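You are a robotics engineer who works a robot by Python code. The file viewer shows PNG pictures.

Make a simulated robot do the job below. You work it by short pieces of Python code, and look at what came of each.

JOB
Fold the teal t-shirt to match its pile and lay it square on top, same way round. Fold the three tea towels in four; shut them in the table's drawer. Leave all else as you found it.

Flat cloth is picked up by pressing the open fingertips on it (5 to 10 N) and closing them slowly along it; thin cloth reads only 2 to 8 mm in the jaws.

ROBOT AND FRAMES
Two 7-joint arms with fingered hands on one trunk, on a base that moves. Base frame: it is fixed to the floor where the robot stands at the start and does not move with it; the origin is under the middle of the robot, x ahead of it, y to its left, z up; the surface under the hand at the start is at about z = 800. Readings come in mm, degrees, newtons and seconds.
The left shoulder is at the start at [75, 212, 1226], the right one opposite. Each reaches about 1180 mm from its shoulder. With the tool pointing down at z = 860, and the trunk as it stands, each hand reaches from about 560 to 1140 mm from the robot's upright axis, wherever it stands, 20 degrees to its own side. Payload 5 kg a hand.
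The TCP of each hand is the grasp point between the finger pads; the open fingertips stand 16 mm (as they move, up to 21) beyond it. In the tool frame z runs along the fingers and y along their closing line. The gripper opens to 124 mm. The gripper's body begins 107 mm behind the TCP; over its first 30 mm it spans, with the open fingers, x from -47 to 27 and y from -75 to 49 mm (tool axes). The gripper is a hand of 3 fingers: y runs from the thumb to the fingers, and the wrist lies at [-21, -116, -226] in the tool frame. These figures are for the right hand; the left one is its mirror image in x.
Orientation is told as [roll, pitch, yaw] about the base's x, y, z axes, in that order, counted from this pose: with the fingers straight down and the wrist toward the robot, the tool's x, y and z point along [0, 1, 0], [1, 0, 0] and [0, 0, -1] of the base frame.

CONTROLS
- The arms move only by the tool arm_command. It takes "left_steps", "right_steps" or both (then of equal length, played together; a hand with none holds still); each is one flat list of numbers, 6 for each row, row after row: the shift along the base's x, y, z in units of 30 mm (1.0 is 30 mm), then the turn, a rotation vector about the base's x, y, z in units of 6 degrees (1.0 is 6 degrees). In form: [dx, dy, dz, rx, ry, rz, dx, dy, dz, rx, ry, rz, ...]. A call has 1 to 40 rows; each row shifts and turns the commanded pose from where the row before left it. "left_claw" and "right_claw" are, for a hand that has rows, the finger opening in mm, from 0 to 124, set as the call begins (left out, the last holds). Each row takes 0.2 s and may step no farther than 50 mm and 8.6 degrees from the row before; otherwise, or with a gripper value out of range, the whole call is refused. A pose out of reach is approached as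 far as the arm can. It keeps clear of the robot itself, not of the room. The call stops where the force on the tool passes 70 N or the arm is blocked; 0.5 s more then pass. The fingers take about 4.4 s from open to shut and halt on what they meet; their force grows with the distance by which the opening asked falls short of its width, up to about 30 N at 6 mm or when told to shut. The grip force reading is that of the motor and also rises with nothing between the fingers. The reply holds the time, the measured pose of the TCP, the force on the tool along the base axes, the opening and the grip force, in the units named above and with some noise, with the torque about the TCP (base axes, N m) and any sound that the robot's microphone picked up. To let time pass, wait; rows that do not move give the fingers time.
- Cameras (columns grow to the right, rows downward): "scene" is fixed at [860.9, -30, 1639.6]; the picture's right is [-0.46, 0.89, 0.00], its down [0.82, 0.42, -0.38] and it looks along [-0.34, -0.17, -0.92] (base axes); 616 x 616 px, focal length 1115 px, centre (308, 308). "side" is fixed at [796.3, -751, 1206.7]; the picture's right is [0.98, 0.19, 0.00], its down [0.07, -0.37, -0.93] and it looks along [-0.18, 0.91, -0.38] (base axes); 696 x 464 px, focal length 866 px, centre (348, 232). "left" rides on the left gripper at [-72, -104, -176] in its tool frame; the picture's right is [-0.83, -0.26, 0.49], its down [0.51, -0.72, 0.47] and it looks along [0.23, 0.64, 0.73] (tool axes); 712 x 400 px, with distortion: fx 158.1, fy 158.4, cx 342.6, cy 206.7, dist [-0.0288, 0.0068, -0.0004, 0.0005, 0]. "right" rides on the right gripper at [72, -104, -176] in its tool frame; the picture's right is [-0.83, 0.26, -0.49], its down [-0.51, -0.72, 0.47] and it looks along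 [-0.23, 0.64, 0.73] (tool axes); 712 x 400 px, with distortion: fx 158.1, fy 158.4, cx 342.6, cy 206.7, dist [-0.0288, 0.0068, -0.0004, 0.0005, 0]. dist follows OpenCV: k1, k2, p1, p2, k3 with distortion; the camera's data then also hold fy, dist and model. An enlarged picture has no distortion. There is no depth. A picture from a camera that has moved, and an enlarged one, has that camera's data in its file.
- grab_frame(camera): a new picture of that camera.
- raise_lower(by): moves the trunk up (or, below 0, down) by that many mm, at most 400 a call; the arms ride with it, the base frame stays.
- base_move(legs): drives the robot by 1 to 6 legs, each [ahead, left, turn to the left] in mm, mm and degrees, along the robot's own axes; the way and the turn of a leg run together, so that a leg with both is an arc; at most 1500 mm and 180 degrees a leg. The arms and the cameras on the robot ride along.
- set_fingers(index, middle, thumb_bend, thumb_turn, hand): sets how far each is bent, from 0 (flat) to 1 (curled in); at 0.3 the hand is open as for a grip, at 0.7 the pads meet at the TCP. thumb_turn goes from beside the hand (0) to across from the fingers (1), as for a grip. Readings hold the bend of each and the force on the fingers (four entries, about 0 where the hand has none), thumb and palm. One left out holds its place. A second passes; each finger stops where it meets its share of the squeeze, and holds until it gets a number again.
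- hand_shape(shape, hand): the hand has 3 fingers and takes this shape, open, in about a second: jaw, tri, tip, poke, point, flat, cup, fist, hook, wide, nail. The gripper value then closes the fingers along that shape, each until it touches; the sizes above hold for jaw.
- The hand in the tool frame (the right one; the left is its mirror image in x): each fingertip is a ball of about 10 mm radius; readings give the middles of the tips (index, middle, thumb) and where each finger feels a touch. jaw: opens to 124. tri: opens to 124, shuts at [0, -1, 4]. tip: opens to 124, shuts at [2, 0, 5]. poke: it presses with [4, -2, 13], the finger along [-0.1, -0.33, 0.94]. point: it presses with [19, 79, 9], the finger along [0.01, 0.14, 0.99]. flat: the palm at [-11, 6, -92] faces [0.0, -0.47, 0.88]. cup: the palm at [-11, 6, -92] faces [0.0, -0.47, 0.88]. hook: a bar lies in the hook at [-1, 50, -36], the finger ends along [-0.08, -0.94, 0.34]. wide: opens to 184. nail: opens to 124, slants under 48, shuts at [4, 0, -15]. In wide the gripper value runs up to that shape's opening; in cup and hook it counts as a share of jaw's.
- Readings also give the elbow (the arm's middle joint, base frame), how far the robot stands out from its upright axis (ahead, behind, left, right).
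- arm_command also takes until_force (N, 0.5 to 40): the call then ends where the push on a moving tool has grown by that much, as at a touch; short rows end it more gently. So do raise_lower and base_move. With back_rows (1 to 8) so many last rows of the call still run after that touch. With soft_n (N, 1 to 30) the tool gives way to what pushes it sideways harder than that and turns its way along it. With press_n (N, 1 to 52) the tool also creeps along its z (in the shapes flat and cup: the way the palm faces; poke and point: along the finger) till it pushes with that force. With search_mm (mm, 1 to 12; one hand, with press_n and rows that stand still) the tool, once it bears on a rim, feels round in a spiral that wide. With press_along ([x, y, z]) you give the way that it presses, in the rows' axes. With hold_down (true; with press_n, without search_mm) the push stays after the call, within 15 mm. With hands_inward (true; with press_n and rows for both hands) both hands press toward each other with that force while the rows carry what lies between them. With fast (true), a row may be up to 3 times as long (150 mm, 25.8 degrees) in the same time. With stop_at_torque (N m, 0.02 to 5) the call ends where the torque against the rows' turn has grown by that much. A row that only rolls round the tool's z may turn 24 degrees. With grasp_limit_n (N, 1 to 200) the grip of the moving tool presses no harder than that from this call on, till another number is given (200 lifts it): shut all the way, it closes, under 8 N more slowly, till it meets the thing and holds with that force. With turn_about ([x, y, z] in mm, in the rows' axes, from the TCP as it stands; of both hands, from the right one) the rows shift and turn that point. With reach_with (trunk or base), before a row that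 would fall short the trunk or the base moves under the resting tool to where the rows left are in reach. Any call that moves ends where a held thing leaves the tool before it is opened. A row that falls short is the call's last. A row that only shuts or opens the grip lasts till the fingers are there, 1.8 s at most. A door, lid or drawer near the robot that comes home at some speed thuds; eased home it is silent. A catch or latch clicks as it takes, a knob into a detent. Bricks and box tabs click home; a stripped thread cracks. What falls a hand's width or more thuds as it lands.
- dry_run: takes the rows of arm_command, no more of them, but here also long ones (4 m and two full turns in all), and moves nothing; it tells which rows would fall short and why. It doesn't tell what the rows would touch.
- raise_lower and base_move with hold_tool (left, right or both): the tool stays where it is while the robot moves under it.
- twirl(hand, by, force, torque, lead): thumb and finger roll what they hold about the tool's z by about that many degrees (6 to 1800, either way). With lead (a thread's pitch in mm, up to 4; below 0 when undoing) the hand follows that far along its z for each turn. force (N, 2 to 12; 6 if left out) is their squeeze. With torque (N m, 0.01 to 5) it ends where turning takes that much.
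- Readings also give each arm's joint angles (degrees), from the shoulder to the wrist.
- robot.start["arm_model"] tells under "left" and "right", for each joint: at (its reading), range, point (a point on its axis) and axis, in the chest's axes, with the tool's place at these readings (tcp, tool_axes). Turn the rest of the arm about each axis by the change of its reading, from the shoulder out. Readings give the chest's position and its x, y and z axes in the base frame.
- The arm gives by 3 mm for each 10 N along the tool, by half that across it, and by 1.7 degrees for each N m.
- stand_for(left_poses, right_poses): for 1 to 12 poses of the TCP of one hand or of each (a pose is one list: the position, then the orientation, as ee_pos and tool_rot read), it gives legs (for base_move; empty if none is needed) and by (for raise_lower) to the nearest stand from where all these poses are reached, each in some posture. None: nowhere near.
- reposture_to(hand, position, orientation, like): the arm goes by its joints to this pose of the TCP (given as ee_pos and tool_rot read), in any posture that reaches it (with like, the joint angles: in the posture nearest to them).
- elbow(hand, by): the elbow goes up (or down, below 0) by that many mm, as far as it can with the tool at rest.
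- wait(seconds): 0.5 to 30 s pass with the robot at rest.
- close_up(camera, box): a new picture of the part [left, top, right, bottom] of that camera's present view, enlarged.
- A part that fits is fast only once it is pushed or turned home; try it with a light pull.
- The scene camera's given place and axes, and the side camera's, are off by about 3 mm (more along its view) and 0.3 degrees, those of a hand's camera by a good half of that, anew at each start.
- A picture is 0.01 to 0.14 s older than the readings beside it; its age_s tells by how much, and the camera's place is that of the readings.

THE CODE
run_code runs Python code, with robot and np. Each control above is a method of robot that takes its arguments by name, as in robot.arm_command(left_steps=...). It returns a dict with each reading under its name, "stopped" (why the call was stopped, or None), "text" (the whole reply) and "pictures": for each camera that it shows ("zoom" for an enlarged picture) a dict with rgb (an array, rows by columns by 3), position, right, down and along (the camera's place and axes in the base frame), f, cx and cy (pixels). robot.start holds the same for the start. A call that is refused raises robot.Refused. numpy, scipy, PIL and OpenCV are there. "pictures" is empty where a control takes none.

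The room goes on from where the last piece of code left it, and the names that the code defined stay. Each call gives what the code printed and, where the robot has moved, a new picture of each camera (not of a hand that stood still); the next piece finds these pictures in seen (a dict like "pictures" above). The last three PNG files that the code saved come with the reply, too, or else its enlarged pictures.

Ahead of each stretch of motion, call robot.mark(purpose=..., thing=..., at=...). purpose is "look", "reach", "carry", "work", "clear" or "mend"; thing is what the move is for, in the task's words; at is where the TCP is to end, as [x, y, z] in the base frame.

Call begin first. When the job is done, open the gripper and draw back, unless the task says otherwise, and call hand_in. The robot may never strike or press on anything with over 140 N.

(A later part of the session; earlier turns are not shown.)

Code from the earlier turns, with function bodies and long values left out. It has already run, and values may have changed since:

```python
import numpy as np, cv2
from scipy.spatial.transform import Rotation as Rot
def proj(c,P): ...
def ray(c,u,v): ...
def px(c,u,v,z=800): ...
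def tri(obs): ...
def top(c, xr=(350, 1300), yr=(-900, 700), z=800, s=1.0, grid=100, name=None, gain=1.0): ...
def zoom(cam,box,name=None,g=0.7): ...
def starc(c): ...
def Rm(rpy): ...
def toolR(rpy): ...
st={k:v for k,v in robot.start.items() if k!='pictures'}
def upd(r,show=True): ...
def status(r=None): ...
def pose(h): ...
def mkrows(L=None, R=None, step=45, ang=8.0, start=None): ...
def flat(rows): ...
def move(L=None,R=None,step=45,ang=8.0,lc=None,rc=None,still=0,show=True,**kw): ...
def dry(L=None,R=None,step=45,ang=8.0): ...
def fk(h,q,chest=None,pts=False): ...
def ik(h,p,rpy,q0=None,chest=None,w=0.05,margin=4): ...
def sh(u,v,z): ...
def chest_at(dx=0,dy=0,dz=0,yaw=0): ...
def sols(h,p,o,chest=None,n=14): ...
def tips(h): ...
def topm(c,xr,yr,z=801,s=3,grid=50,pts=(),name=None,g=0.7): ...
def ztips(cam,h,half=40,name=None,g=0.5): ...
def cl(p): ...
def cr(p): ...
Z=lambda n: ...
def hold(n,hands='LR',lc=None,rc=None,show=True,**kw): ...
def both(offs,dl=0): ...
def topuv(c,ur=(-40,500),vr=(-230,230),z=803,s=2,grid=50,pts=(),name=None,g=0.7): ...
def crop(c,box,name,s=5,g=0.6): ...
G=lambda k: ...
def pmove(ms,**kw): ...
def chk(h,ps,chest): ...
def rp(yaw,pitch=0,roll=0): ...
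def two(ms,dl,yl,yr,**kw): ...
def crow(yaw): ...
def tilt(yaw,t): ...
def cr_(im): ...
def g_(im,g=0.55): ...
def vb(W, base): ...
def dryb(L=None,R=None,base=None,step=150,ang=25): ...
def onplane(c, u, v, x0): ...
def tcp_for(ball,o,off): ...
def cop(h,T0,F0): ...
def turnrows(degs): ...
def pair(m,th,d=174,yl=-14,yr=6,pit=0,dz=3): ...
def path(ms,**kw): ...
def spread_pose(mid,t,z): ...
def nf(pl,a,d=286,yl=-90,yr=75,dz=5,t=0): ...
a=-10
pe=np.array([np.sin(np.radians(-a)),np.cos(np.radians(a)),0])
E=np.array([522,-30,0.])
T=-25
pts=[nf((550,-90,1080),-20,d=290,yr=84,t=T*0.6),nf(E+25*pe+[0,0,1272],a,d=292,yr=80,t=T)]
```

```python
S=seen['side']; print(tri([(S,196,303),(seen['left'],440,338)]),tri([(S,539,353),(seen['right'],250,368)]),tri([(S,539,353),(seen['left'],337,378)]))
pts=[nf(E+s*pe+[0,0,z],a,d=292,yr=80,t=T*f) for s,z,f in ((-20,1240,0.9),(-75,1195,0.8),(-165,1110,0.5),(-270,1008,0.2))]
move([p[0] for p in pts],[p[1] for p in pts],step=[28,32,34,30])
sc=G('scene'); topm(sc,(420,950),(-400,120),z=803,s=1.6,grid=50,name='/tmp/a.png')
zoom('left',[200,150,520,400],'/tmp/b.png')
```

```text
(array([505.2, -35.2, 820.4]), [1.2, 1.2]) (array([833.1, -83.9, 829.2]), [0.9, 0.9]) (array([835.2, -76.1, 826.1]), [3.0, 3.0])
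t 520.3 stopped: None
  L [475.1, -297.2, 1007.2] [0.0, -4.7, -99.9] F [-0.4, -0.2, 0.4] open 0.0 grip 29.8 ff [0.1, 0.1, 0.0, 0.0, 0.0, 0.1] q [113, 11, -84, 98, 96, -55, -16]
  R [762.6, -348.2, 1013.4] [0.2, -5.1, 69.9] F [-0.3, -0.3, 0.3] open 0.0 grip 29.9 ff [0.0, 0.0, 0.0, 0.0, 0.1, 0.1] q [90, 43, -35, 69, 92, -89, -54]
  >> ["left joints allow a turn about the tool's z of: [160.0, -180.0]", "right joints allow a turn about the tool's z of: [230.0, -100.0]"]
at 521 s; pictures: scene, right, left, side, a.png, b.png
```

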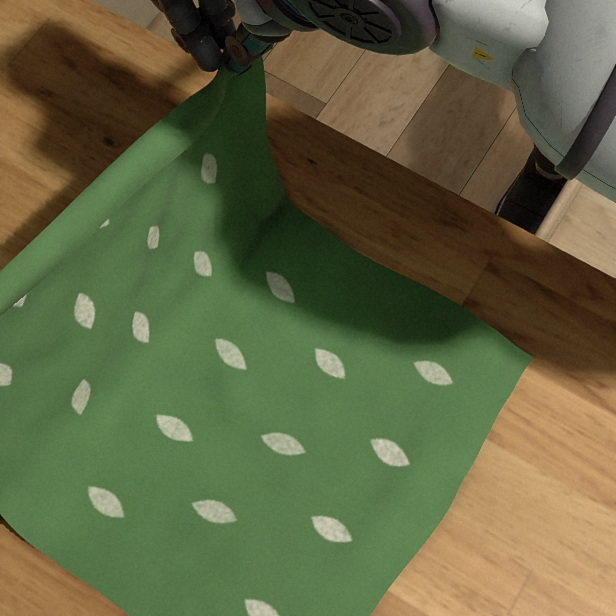

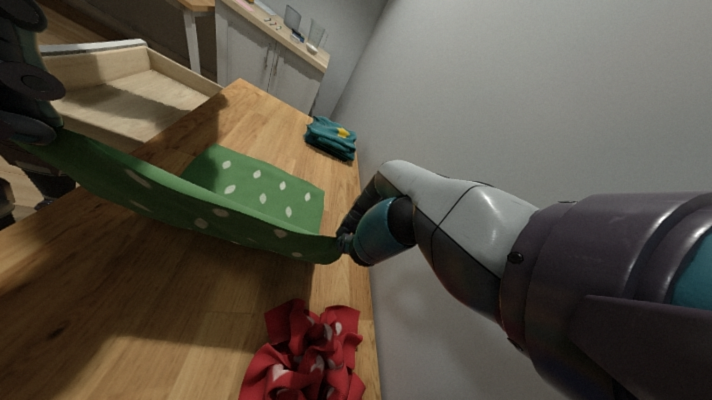

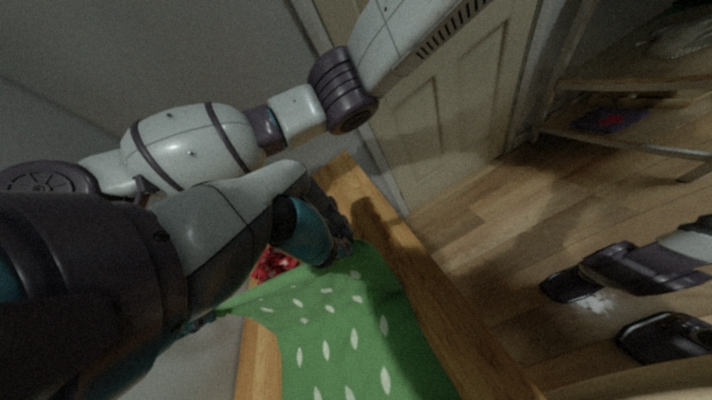

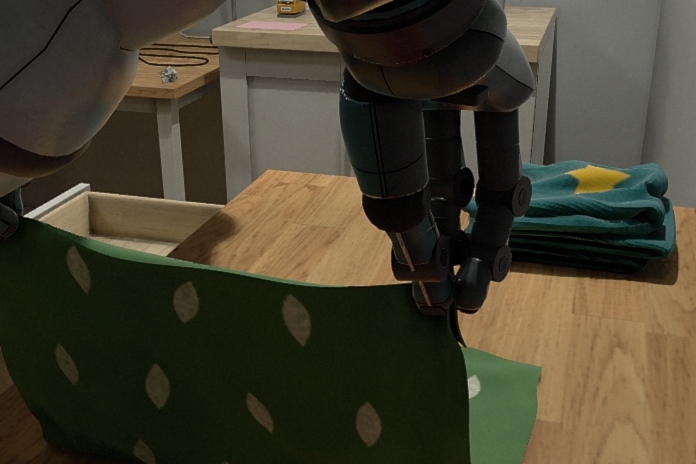

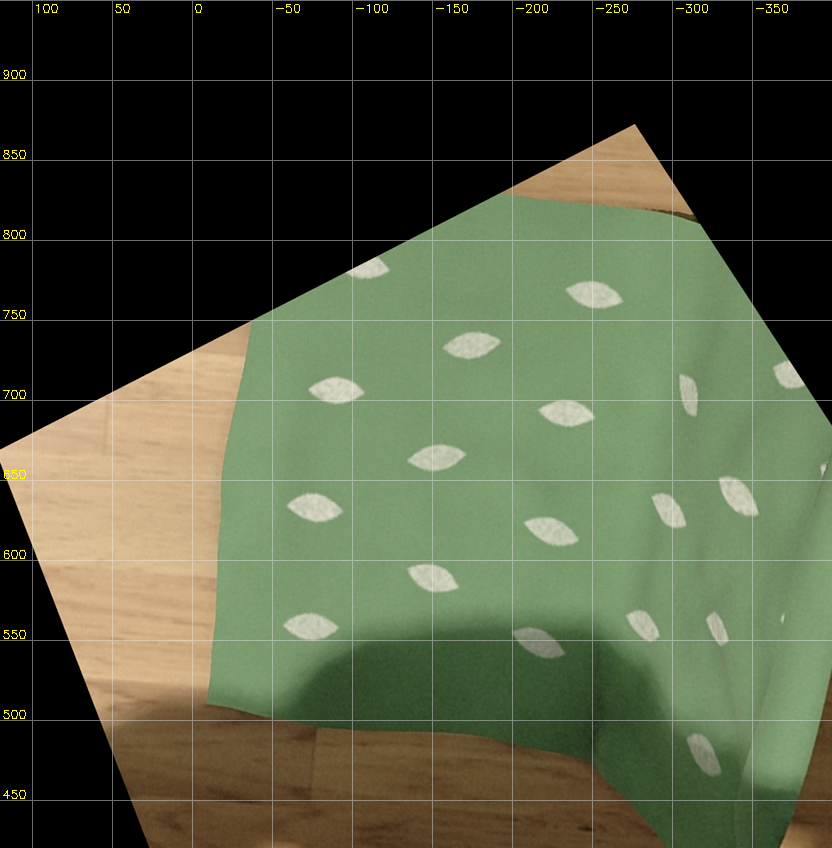

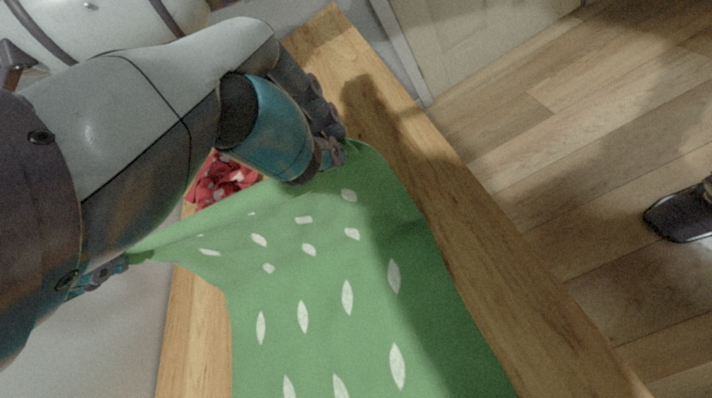

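```python
zr=zoom('right',[180,120,360,260],'/tmp/a.png')
topm(zr,(450,900),(-260,40),z=802,s=2,grid=20,name='/tmp/b.png')
print(px(seen['right'],324,192,802),px(seen['right'],218,145,802),px(seen['side'],541,367,802),px(sc,531,357,802))
```

```text
[838.9 -66.1 802. ] [512.3 -14.7 802. ] [836.4 -61.2 802. ] [510.7  -9.7 802. ]
at 521 s; pictures: a.png, b.png
```

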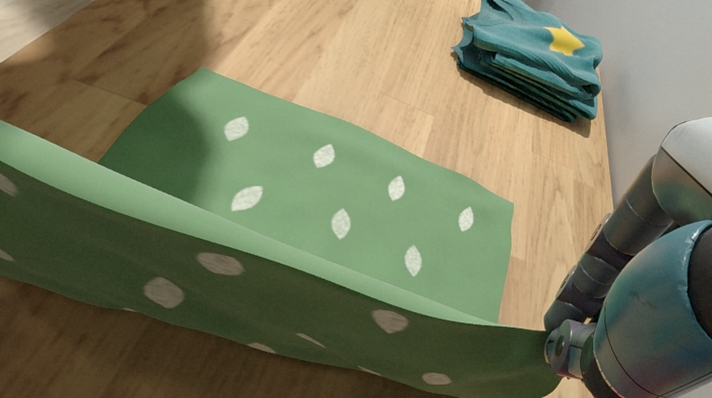

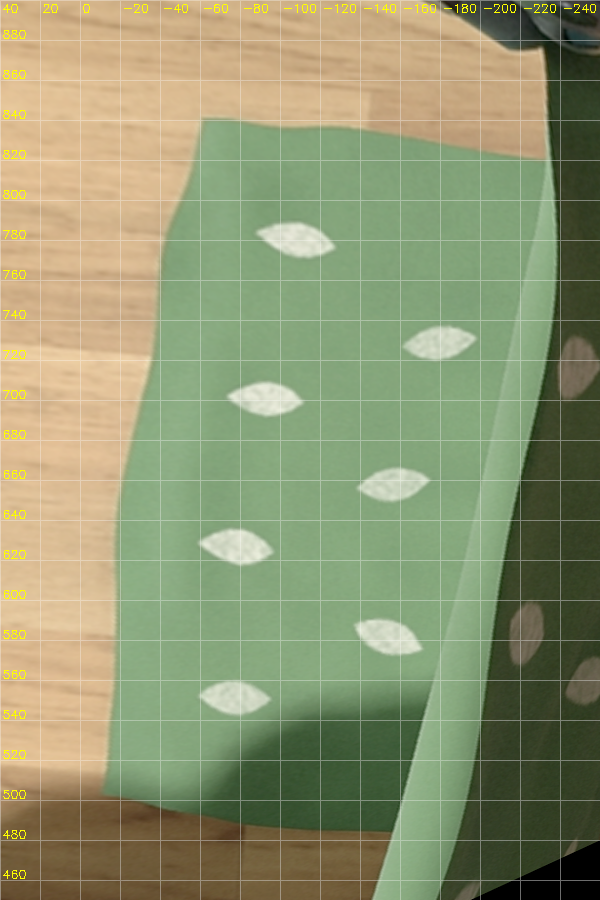

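```python
a=-7.3; pe=np.array([np.sin(np.radians(-a)),np.cos(np.radians(a)),0]); E=np.array([523,-21,0.])
pts=[nf(E+s*pe+[0,0,z],a,d=296,yr=80) for s,z in ((-230,992),(-160,962),(-97,907),(-60,857),(-48,828))]
robot.mark(purpose='work',thing='green tea towel',at=list(map(float,pts[-1][0][0].round())))
r=dryb([p[0] for p in pts],[p[1] for p in pts])
if 'every row' in r['text']:
    move([p[0] for p in pts],[p[1] for p in pts],step=[30,32,30,24,14])
    sc=G('scene'); topm(sc,(420,950),(-400,120),z=803,s=1.6,grid=50,name='/tmp/a.png')
    zoom('left',[230,170,450,380],'/tmp/b.png'); zoom('right',[180,130,420,370],'/tmp/c.png')
```

```text
5 ['every row is in reach']
t 524.7 stopped: None
  L [517.3, -67.8, 829.2] [0.0, -0.1, -97.3] F [0.8, -0.4, 1.2] open 0.0 grip 30.1 ff [0.0, 0.1, 0.1, 0.0, 0.0, 0.1] q [102, 34, -91, 105, 94, -51, -33]
  R [810.5, -105.1, 833.9] [-0.1, -0.2, 72.9] F [-1.4, 0.5, 1.9] open 0.0 grip 30.1 ff [0.0, 0.1, 0.0, 0.0, 0.1, 0.0] q [87, 23, -46, 61, 78, -75, -51]
  >> ["left joints allow a turn about the tool's z of: [160.0, -170.0]", "right joints allow a turn about the tool's z of: [150.0, -50.0]"]
at 525 s; pictures: scene, right, left, side, a.png, b.png, c.png
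```

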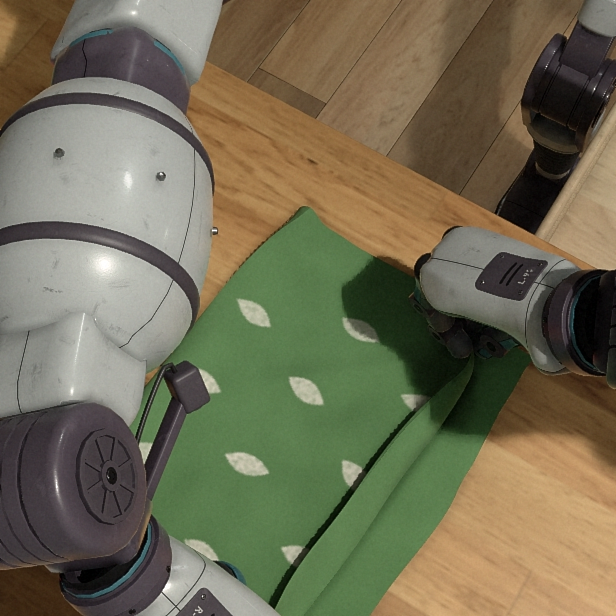

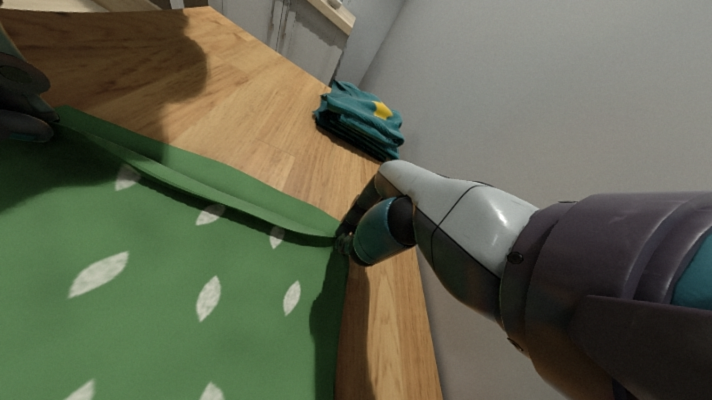

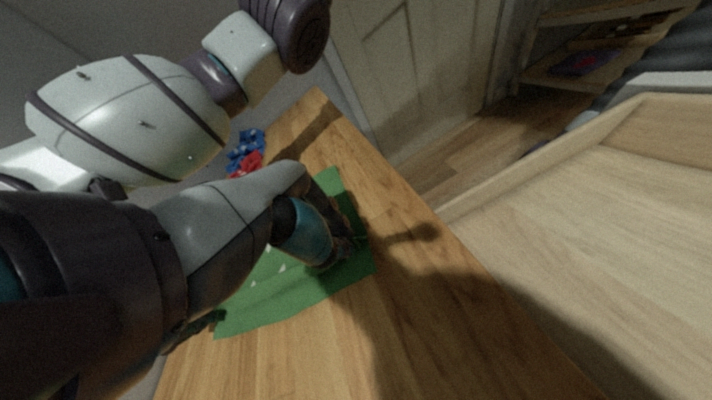

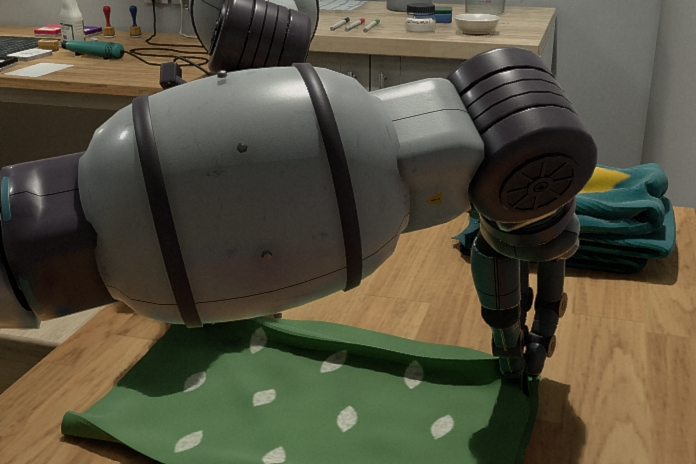

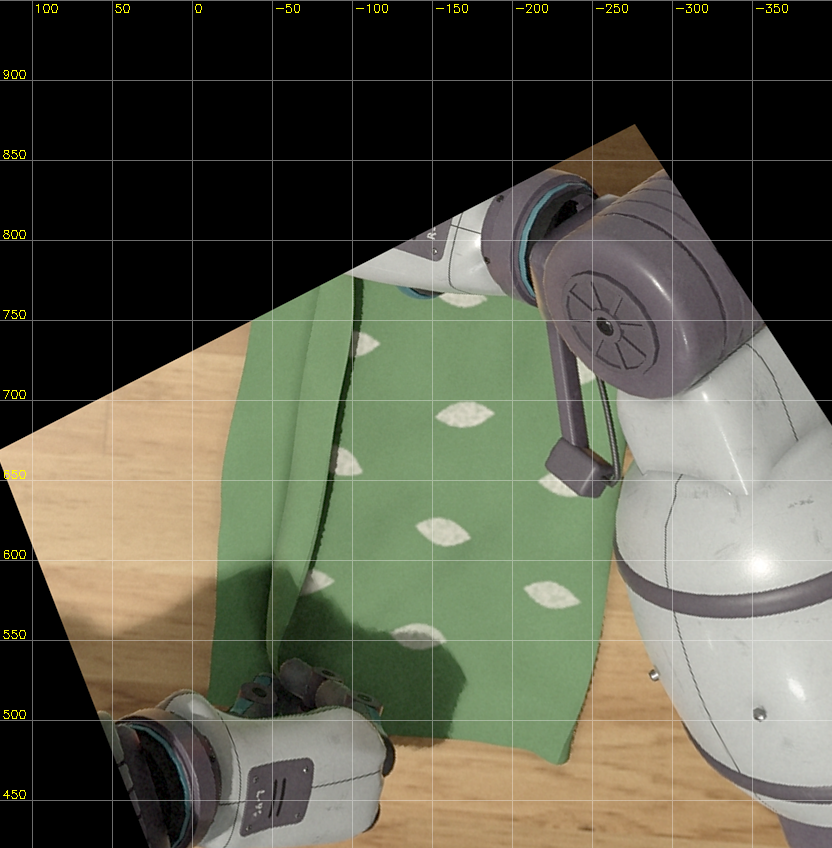

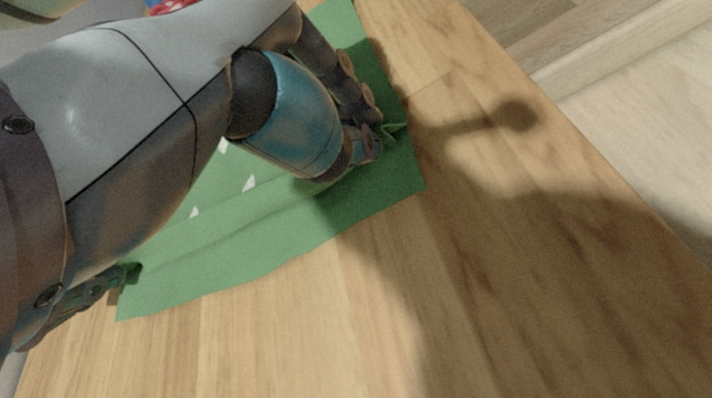

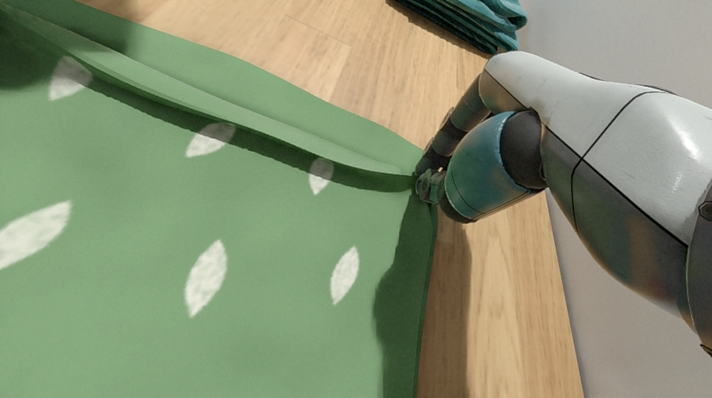

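```python
pl,_=pose('left'); pr,_=pose('right')
move([((pl[0],pl[1],819),None)],[((pr[0],pr[1],824),None)],show=False)
r=hold(3,press_n=3)
robot.mark(purpose='clear',thing='green tea towel',at=[518,-64,850])
row=[list(np.r_[pe*0.6/30,0,0,0])]*8
r=upd(robot.arm_command(left_steps=flat(row),right_steps=flat(row),left_claw=42,right_claw=42,press_n=2.5))
zoom('left',[230,170,450,380],'/tmp/b.png'); zoom('right',[180,130,420,370],'/tmp/c.png')
```

```text
>> ["left joints allow a turn about the tool's z of: [160.0, -170.0]", "right joints allow a turn about the tool's z of: [150.0, -50.0]"]
t 526.2 stopped: None
  L [517.7, -67.5, 818.5] [0.1, 0.0, -97.3] F [1.5, -0.2, 1.9] open 0.0 grip 30.2 ff [0.0, 0.0, 0.0, 0.1, 0.1, 0.1] q [102, 34, -91, 105, 93, -51, -34]
  R [810.5, -104.5, 824.3] [-0.1, -0.2, 72.9] F [-2.0, 0.5, 2.4] open 0.0 grip 30.5 ff [0.1, 0.0, 0.1, 0.0, 0.1, 0.0] q [87, 23, -46, 61, 78, -74, -52]
t 529.1 stopped: None
  L [517.7, -63.4, 815.3] [-0.1, -0.2, -97.3] F [-0.8, -1.0, 2.5] open 41.9 grip 0.0 ff [0.1, 0.1, 0.0, 0.0, 0.0, 0.0] q [101, 34, -91, 105, 94, -51, -34]
  R [811.7, -100.2, 821.3] [-0.2, 0.0, 73.0] F [-0.1, -0.5, 1.6] open 42.7 grip 0.2 ff [0.0, 0.0, 0.0, 0.0, 0.1, 0.1] q [87, 22, -46, 60, 78, -74, -52]
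at 529 s; pictures: scene, right, left, side, b.png, c.png
```

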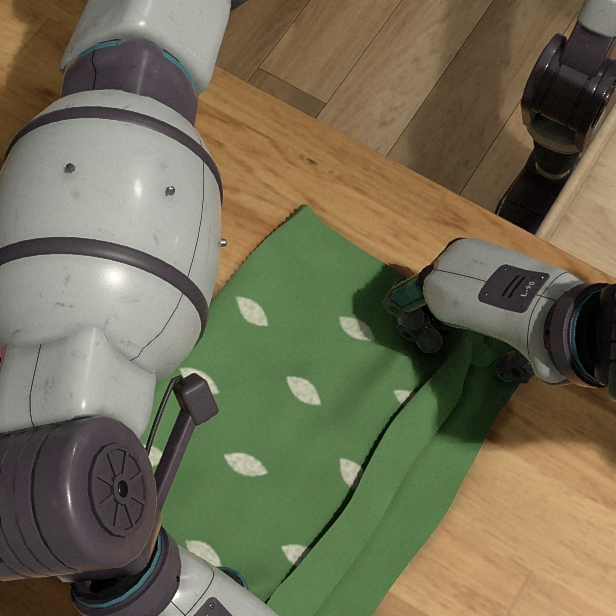

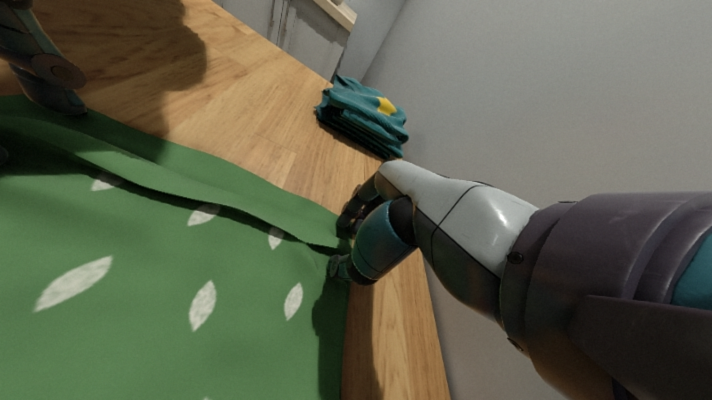

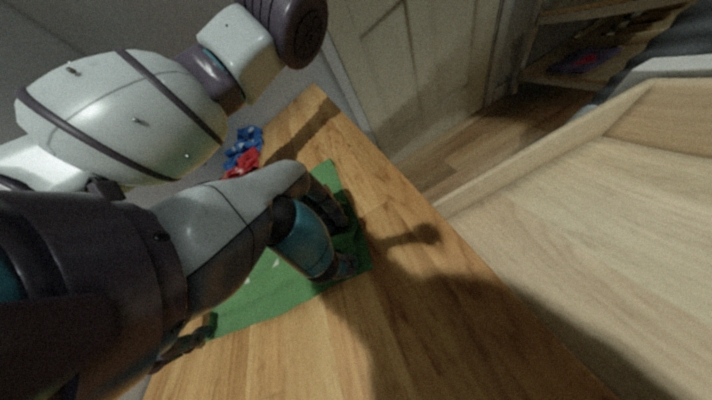

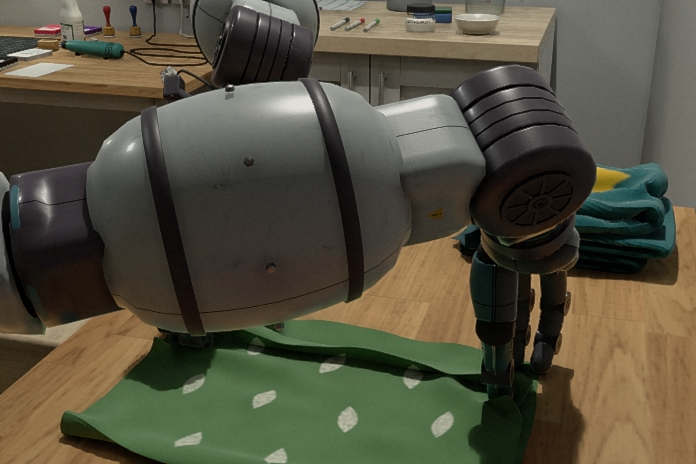

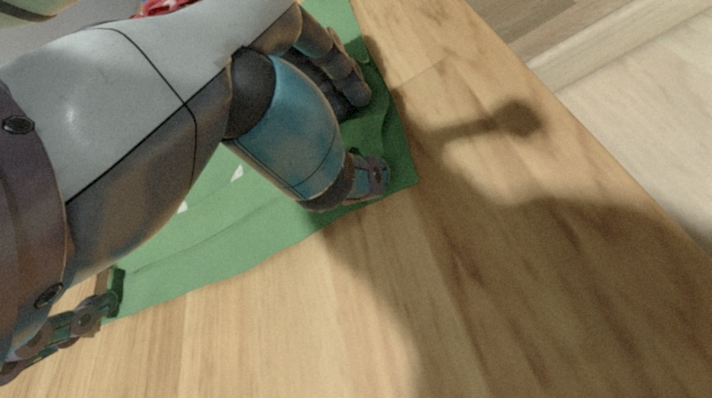

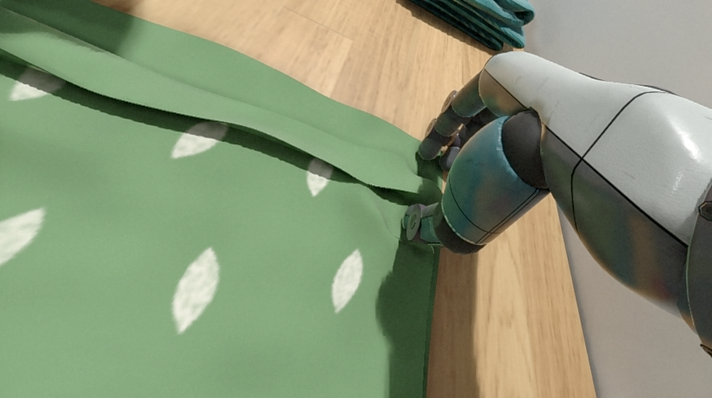

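```python
zoom('left',[325,205,395,285],'/tmp/a.png',g=0.55); zoom('right',[290,200,380,290],'/tmp/b.png',g=0.55); zoom('scene',[370,280,550,460],'/tmp/c.png',g=0.55)
print(tips('left').round(0),tips('right').round(0))
```

```text
[[505. -93. 810.]
 [530. -95. 810.]
 [522. -32. 811.]] [[ 814.  -68.  816.]
 [ 837.  -75.  816.]
 [ 802. -130.  818.]]
at 529 s; pictures: a.png, b.png, c.png
```

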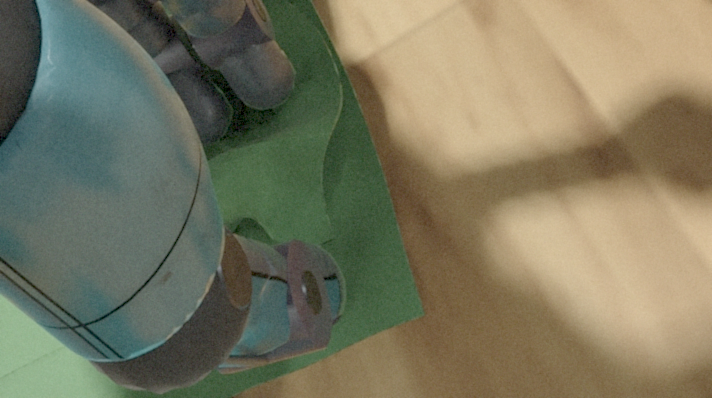

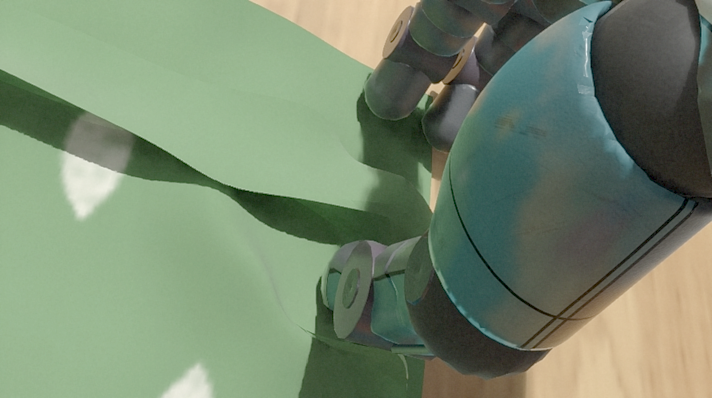

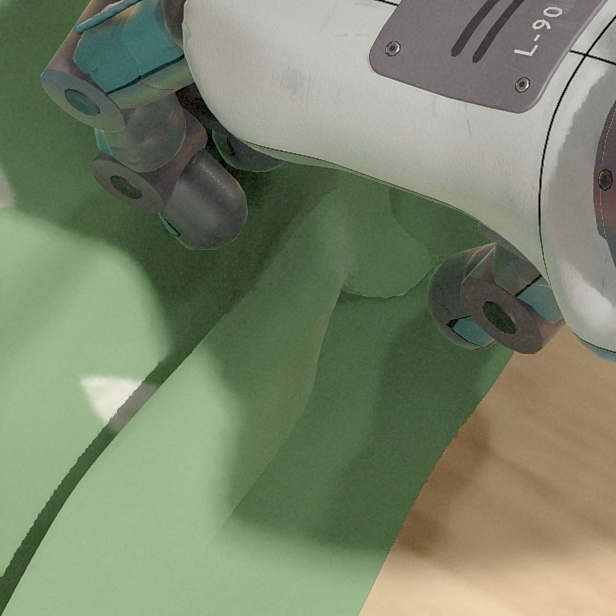

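```python
zoom('side',[420,320,580,430],'/tmp/a.png',g=0.55); zoom('left',[170,270,290,350],'/tmp/b.png',g=0.55)
sc=G('scene'); topm(sc,(460,800),(-200,20),z=804,s=3,grid=20,name='/tmp/c.png',g=0.55)
```

```text
at 529 s; pictures: a.png, b.png, c.png
```

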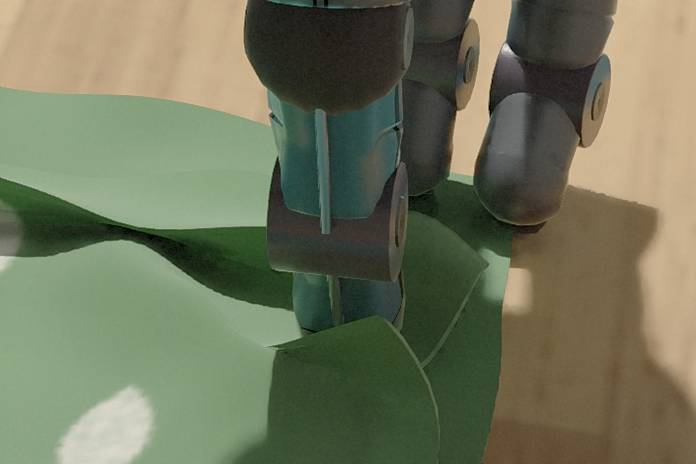

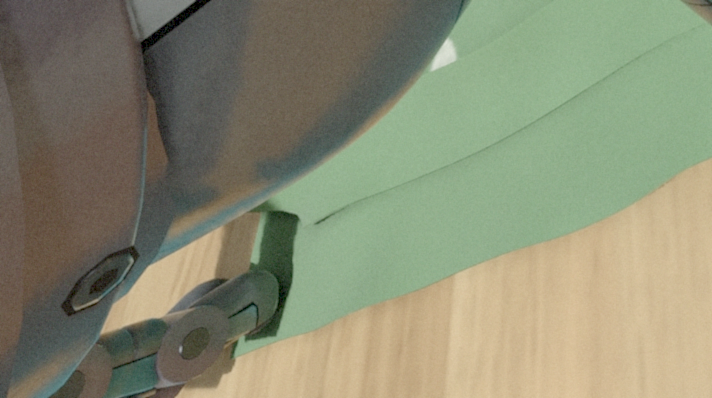

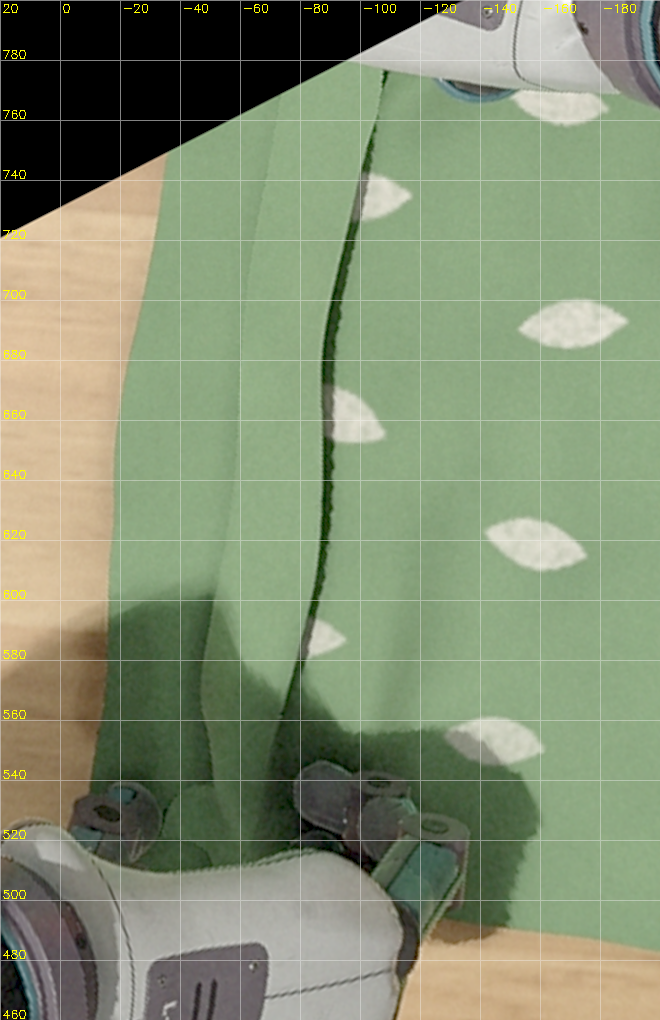

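```python
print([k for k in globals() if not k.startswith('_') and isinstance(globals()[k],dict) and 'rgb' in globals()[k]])
sd=G('side'); zoom('side',[0,170,240,400],'/tmp/a.png')
lf=G('left'); zoom('left',[400,60,712,400],'/tmp/b.png')
print({k:st[k] for k in st if 'stand' in k or 'trunk' in k or 'chest' in k or 'robot' in k})
```

```text
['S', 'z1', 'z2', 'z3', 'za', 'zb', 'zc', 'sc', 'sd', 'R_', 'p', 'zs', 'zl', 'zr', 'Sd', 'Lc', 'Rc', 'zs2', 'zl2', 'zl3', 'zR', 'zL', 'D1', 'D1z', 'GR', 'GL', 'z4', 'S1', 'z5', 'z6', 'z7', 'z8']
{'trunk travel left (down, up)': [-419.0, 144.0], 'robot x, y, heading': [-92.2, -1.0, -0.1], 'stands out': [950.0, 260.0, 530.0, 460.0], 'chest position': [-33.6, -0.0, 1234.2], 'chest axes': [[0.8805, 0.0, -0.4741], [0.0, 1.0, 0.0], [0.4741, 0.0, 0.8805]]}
at 529 s; pictures: a.png, b.png
```

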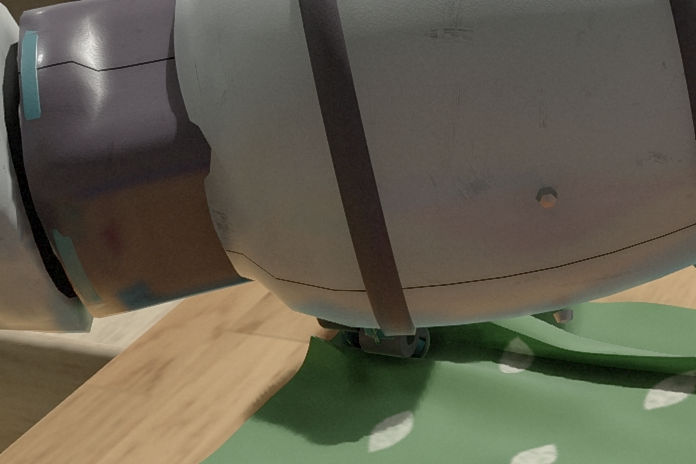

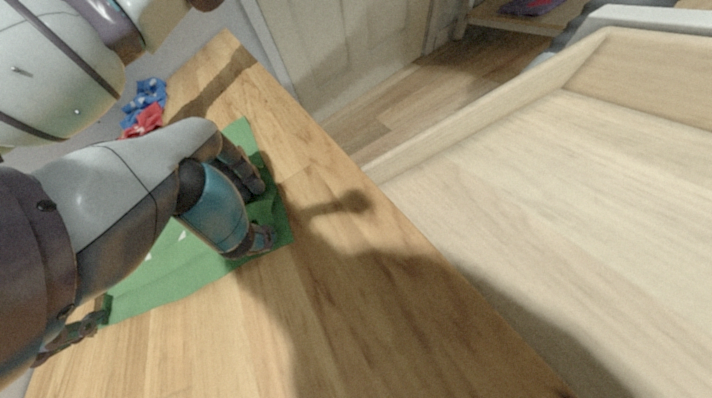

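```python
zl=zoom('left',[400,60,712,400])
print('RF floor',px(zl,561,92,694),'RF top',px(zl,607,28,760),'R floor',px(zl,380,187,694),'R top',px(zl,362,167,760))
print('LF floor',px(sd,92,234,694),'LF top',px(sd,90,194,760),'L top',px(sd,226,206,760),'L floor',px(sd,178,244,694))
def sbs(m,th,d,yl=0,yr=0,pit=0,dz=5):
    e=Rm([0,0,th]).apply([0,d/2,0]); c=np.array(m,float)
    return (c+e,tilt(th+yl,pit)),(c-e+[0,0,dz],tilt(th+yr,pit))
for yc in (110,170,230):
  for pit in (0,15):
    P_=[sbs((657,-150,850),-7,200),sbs((657,-150,816),-7,200),sbs((640,-130,1010),-7,205),sbs((400,yc-40,1010),-5,205,pit=pit),sbs((190,yc+15,890),-5,205,pit=pit),sbs((290,yc+6,790),-5,205,pit=pit),sbs((365,yc,722),-5,205,pit=0)]
    print(yc,pit,end=' '); r=dryb([p[0] for p in P_],[p[1] for p in P_])
```

```text
RF floor [142.6 -24.5 694. ] RF top [131.7 -34.2 760. ] R floor [370.7 -47.4 694. ] R top [386.5 -58.4 760. ]
LF floor [167.2 390.8 694. ] LF top [171.6 391.4 760. ] L top [391.5 381.7 760. ] L floor [312.8 379.1 694. ]
110 0 14 ['left hand would fall short: row 10, 11, 12, 13, 14 (row 10: joint 4 at its end (1 is at the shoulder); short by 52.0 mm and 0.0 degrees; another posture of the arm reaches the last pose; with reach_with the robot looks for a place from which the rows are in reach)', 'right hand would fall short: row 10, 11, 12, 13, 14 (row 10: joint 4 at its end (1 is at the shoulder); short by 47.0 mm and 0.0 degrees; another posture of the arm reaches the last pose; with reach_with the robot looks for a place from which the rows are in reach)']
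110 15 14 ['left hand would fall short: row 11, 12, 13, 14 (row 11: joint 4 at its end (1 is at the shoulder); short by 101.0 mm and 0.0 degrees; another posture of the arm reaches the last pose; with reach_with the robot looks for a place from which the rows are in reach)', 'right hand would fall short: row 11, 12, 13, 14 (row 11: joint 4 at its end (1 is at the shoulder); short by 73.0 mm and 0.0 degrees; another posture of the arm reaches the last pose; with reach_with the robot looks for a place from which the rows are in reach)']
170 0 14 ['left hand would fall short: row 10, 11, 12, 13, 14 (row 10: joint 4 at its end (1 is at the shoulder); short by 61.0 mm and 0.0 degrees; another posture of the arm reaches the last pose; with reach_with the robot looks for a place from which the rows are in reach)', 'right hand would fall short: row 11, 12, 13 (row 11: joint 4 at its end (1 is at the shoulder); short by 94.0 mm and 0.0 degrees; another posture of the arm reaches the last pose; with reach_with the robot looks for a place from which the rows are in reach)']
170 15 14 ['left hand would fall short: row 11, 12, 13, 14 (row 11: joint 4 at its end (1 is at the shoulder); short by 95.0 mm and 0.0 degrees; another posture of the arm reaches the last pose; with reach_with the robot looks for a place from which the rows are in reach)', 'right hand would fall short: row 11, 12, 13 (row 11: joint 4 at its end (1 is at the shoulder); short by 6.0 mm and 0.0 degrees; another posture of the arm reaches the last pose; with reach_with the robot looks for a place from which the rows are in reach)']
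230 0 14 ['left hand would fall short: row 10, 11, 12, 13, 14 (row 10: joint 4 at its end (1 is at the shoulder); short by 57.0 mm and 0.0 degrees; another posture of the arm reaches the last pose; with reach_with the robot looks for a place from which the rows are in reach)', 'right hand would fall short: row 12 (row 12: the arm would meet the other arm; short by 65.0 mm and 0.0 degrees; another posture of the arm reaches the last pose; with reach_with the robot looks for a place from which the rows are in reach)']
230 15 14 ['left hand would fall short: row 11, 12, 13, 14 (row 11: joint 4 at its end (1 is at the shoulder); short by 78.0 mm and 0.0 degrees; another posture of the arm reaches the last pose; with reach_with the robot looks for a place from which the rows are in reach)']
at 529 s; pictures: scene, side, 746_zoom.png
```

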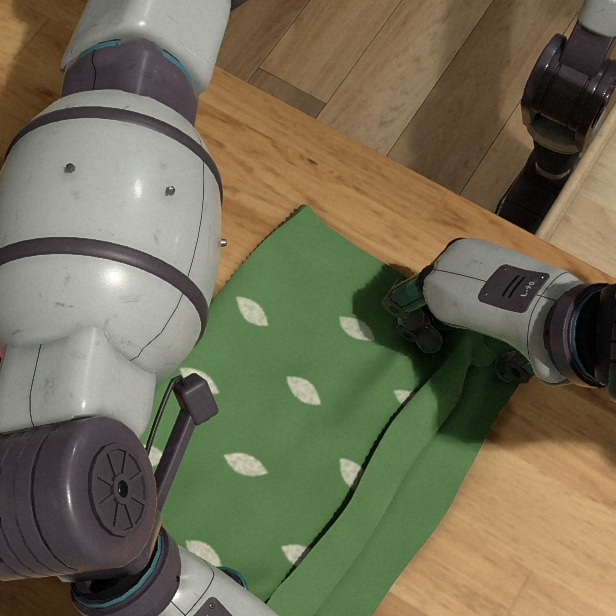

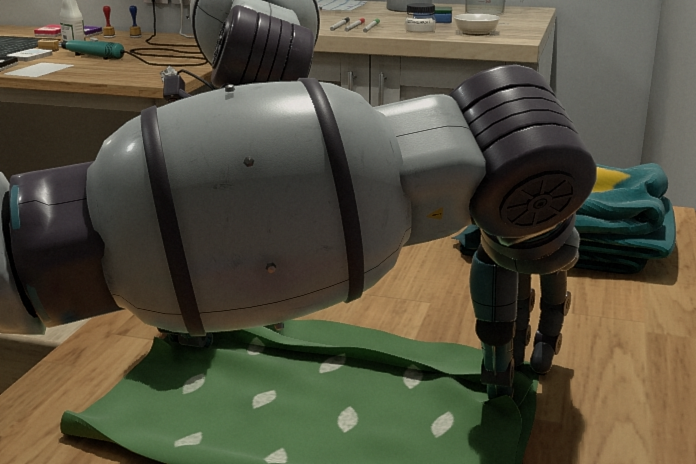

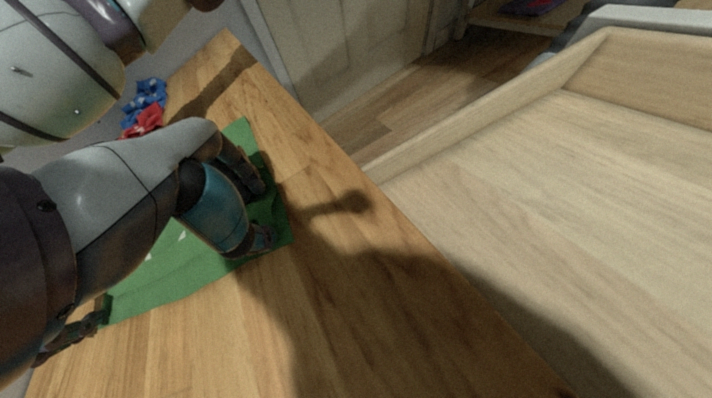

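```python
def P6(w): 
    o=w[1] if isinstance(w[1],Rot) else Rm(w[1]); return [float(v) for v in np.r_[w[0],o.as_euler('xyz',degrees=True)]]
for yc in (110,230):
  for yy in (0,20,35):
    P_=[sbs((395,yc-10,885),-5,205,-yy,yy),sbs((310,yc-3,790),-5,205,-yy,yy),sbs((220,yc+5,722),-5,205,-yy,yy)]
    r=robot.stand_for(left_poses=[P6(p[0]) for p in P_],right_poses=[P6(p[1]) for p in P_]); print(yc,yy,r['text'][:300])
```

```text
110 0 legs: []
by: 100.0
110 20 legs: []
by: 100.0
110 35 legs: []
by: 100.0
230 0 legs: []
by: 100.0
230 20 legs: []
by: 0.0
230 35 legs: []
by: 0.0
at 529 s; pictures: scene, side
```

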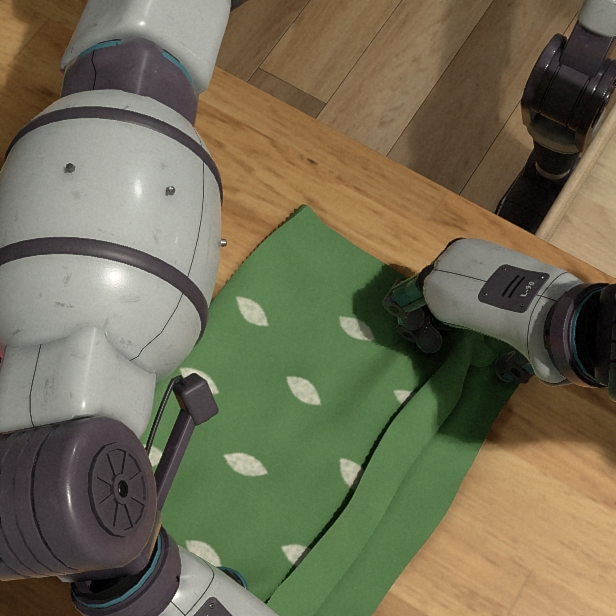

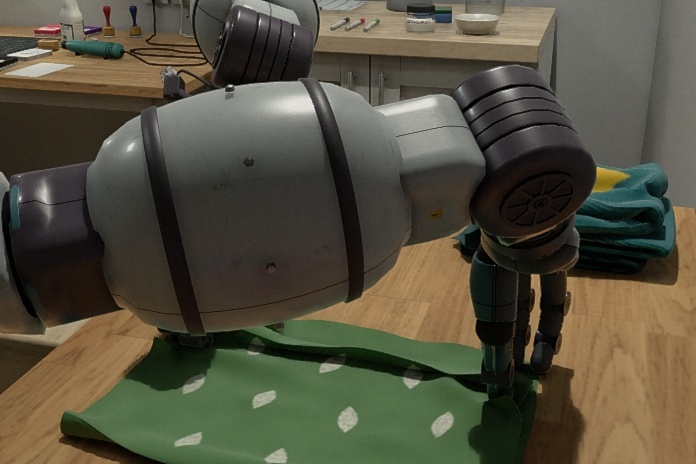

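```python
def short(r): 
    t=[l for l in r['text'].split('\n') if 'fingertips' not in l]
    return [l[:135] for l in t]
import io,contextlib
def dq(L,R,base=None,dz=0,step=150,ang=25):
    f=lambda W:[(np.array(w[0],float)-[0,0,dz],w[1]) for w in W] if W else None
    with contextlib.redirect_stdout(io.StringIO()): r=dryb(f(L),f(R),base=base,step=step,ang=ang)
    return short(r)
for yc in (100,170,235):
  for yy,pit in ((0,0),(15,0),(15,15),(25,10)):
    P_=[sbs((640,-130,1010),-7,205),sbs((520,yc-90,1020),-5,205,-yy/2,yy/2,pit/2),sbs((400,yc-10,985),-5,205,-yy,yy,pit),sbs((380,yc-10,880),-5,205,-yy,yy,pit),sbs((300,yc-3,790),-5,205,-yy,yy,pit),sbs((215,yc+5,722),-5,205,-yy,yy,pit)]
    print(yc,yy,pit,dq([p[0] for p in P_],[p[1] for p in P_],dz=140))
print()
for b in ((-300,100,0),(-350,150,0),(-250,0,20)):
  for yc in (100,235):
    yy=pit=0
    P_=[sbs((400,yc-10,985),-5,205,-yy,yy,pit),sbs((380,yc-10,880),-5,205,-yy,yy,pit),sbs((300,yc-3,790),-5,205,-yy,yy,pit),sbs((215,yc+5,722),-5,205,-yy,yy,pit)]
    print(b,yc,dq([p[0] for p in P_],[p[1] for p in P_],base=b))
```

```text
100 0 0 ['left hand would fall short: row 7 (row 7: joint 4 at its end (1 is at the shoulder); short by 12.0 mm and 0.0 degrees; another posture ']
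100 15 0 ['every row is in reach']
100 15 15 ['every row is in reach']
100 25 10 ['every row is in reach']
170 0 0 ['every row is in reach']
170 15 0 ['every row is in reach']
170 15 15 ['every row is in reach']
170 25 10 ['every row is in reach']
235 0 0 ['every row is in reach']
235 15 0 ['every row is in reach']
235 15 15 ['every row is in reach']
235 25 10 ['every row is in reach']

(-300, 100, 0) 100 ['every row is in reach']
(-300, 100, 0) 235 ['every row is in reach']
(-350, 150, 0) 100 ['every row is in reach']
(-350, 150, 0) 235 ['every row is in reach']
(-250, 0, 20) 100 ['every row is in reach']
(-250, 0, 20) 235 ['every row is in reach']
at 529 s; pictures: scene, side
```

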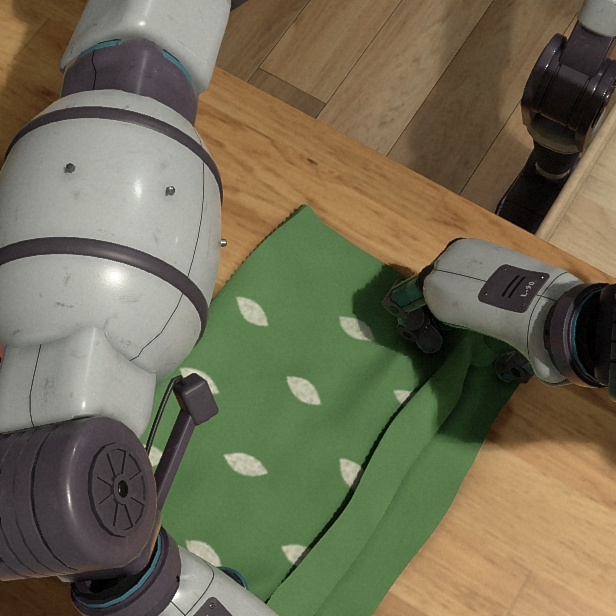

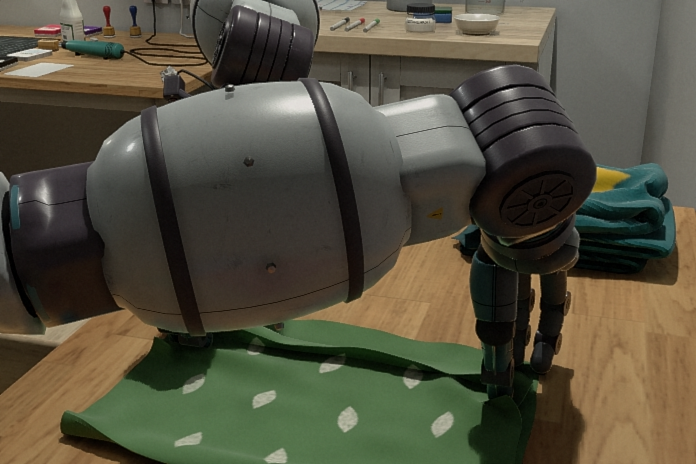

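```python
pl,_=pose('left'); pr,_=pose('right')
WL=[(pl+[0,0,35],None),((590,-55,880),(0,0,-62)),((666,-53,856),(0,0,-23))]
WR=[(pr+[0,0,35],None),((745,-200,885),(0,0,42)),((642,-252,862),(0,0,7))]
print(dq(WL,WR))
robot.mark(purpose='reach',thing='green tea towel',at=[666,-53,856])
move(WL,WR,step=[20,45,45])
zl=zoom('left',[150,130,560,400]); zr=zoom('right',[130,110,560,400])
a=topm(zl,(460,880),(-330,30),z=803,s=2.2,grid=20,name='/tmp/a.png',pts=[t[:2] for t in tips('left')])
b=topm(zr,(460,880),(-330,30),z=803,s=2.2,grid=20,name='/tmp/b.png',pts=[t[:2] for t in tips('right')])
```

```text
['every row is in reach']
t 532.7 stopped: None
  L [666.4, -53.2, 854.8] [0.1, 0.3, -23.0] F [0.0, -0.2, 0.2] open 41.9 grip 0.1 ff [0.0, 0.1, 0.0, 0.0, 0.0, 0.1] q [103, 30, -88, 102, 46, -65, 57]
  R [642.5, -252.8, 860.4] [0.3, 0.0, 6.8] F [-0.1, 0.0, 0.3] open 41.0 grip 0.1 ff [0.0, 0.0, 0.1, 0.0, 0.1, 0.0] q [64, 50, -38, 113, 41, -76, 36]
  >> ["left joints allow a turn about the tool's z of: [200.0, -130.0]", "right joints allow a turn about the tool's z of: [60.0, -210.0]"]
at 533 s; pictures: scene, right, left, side, a.png, b.png
```

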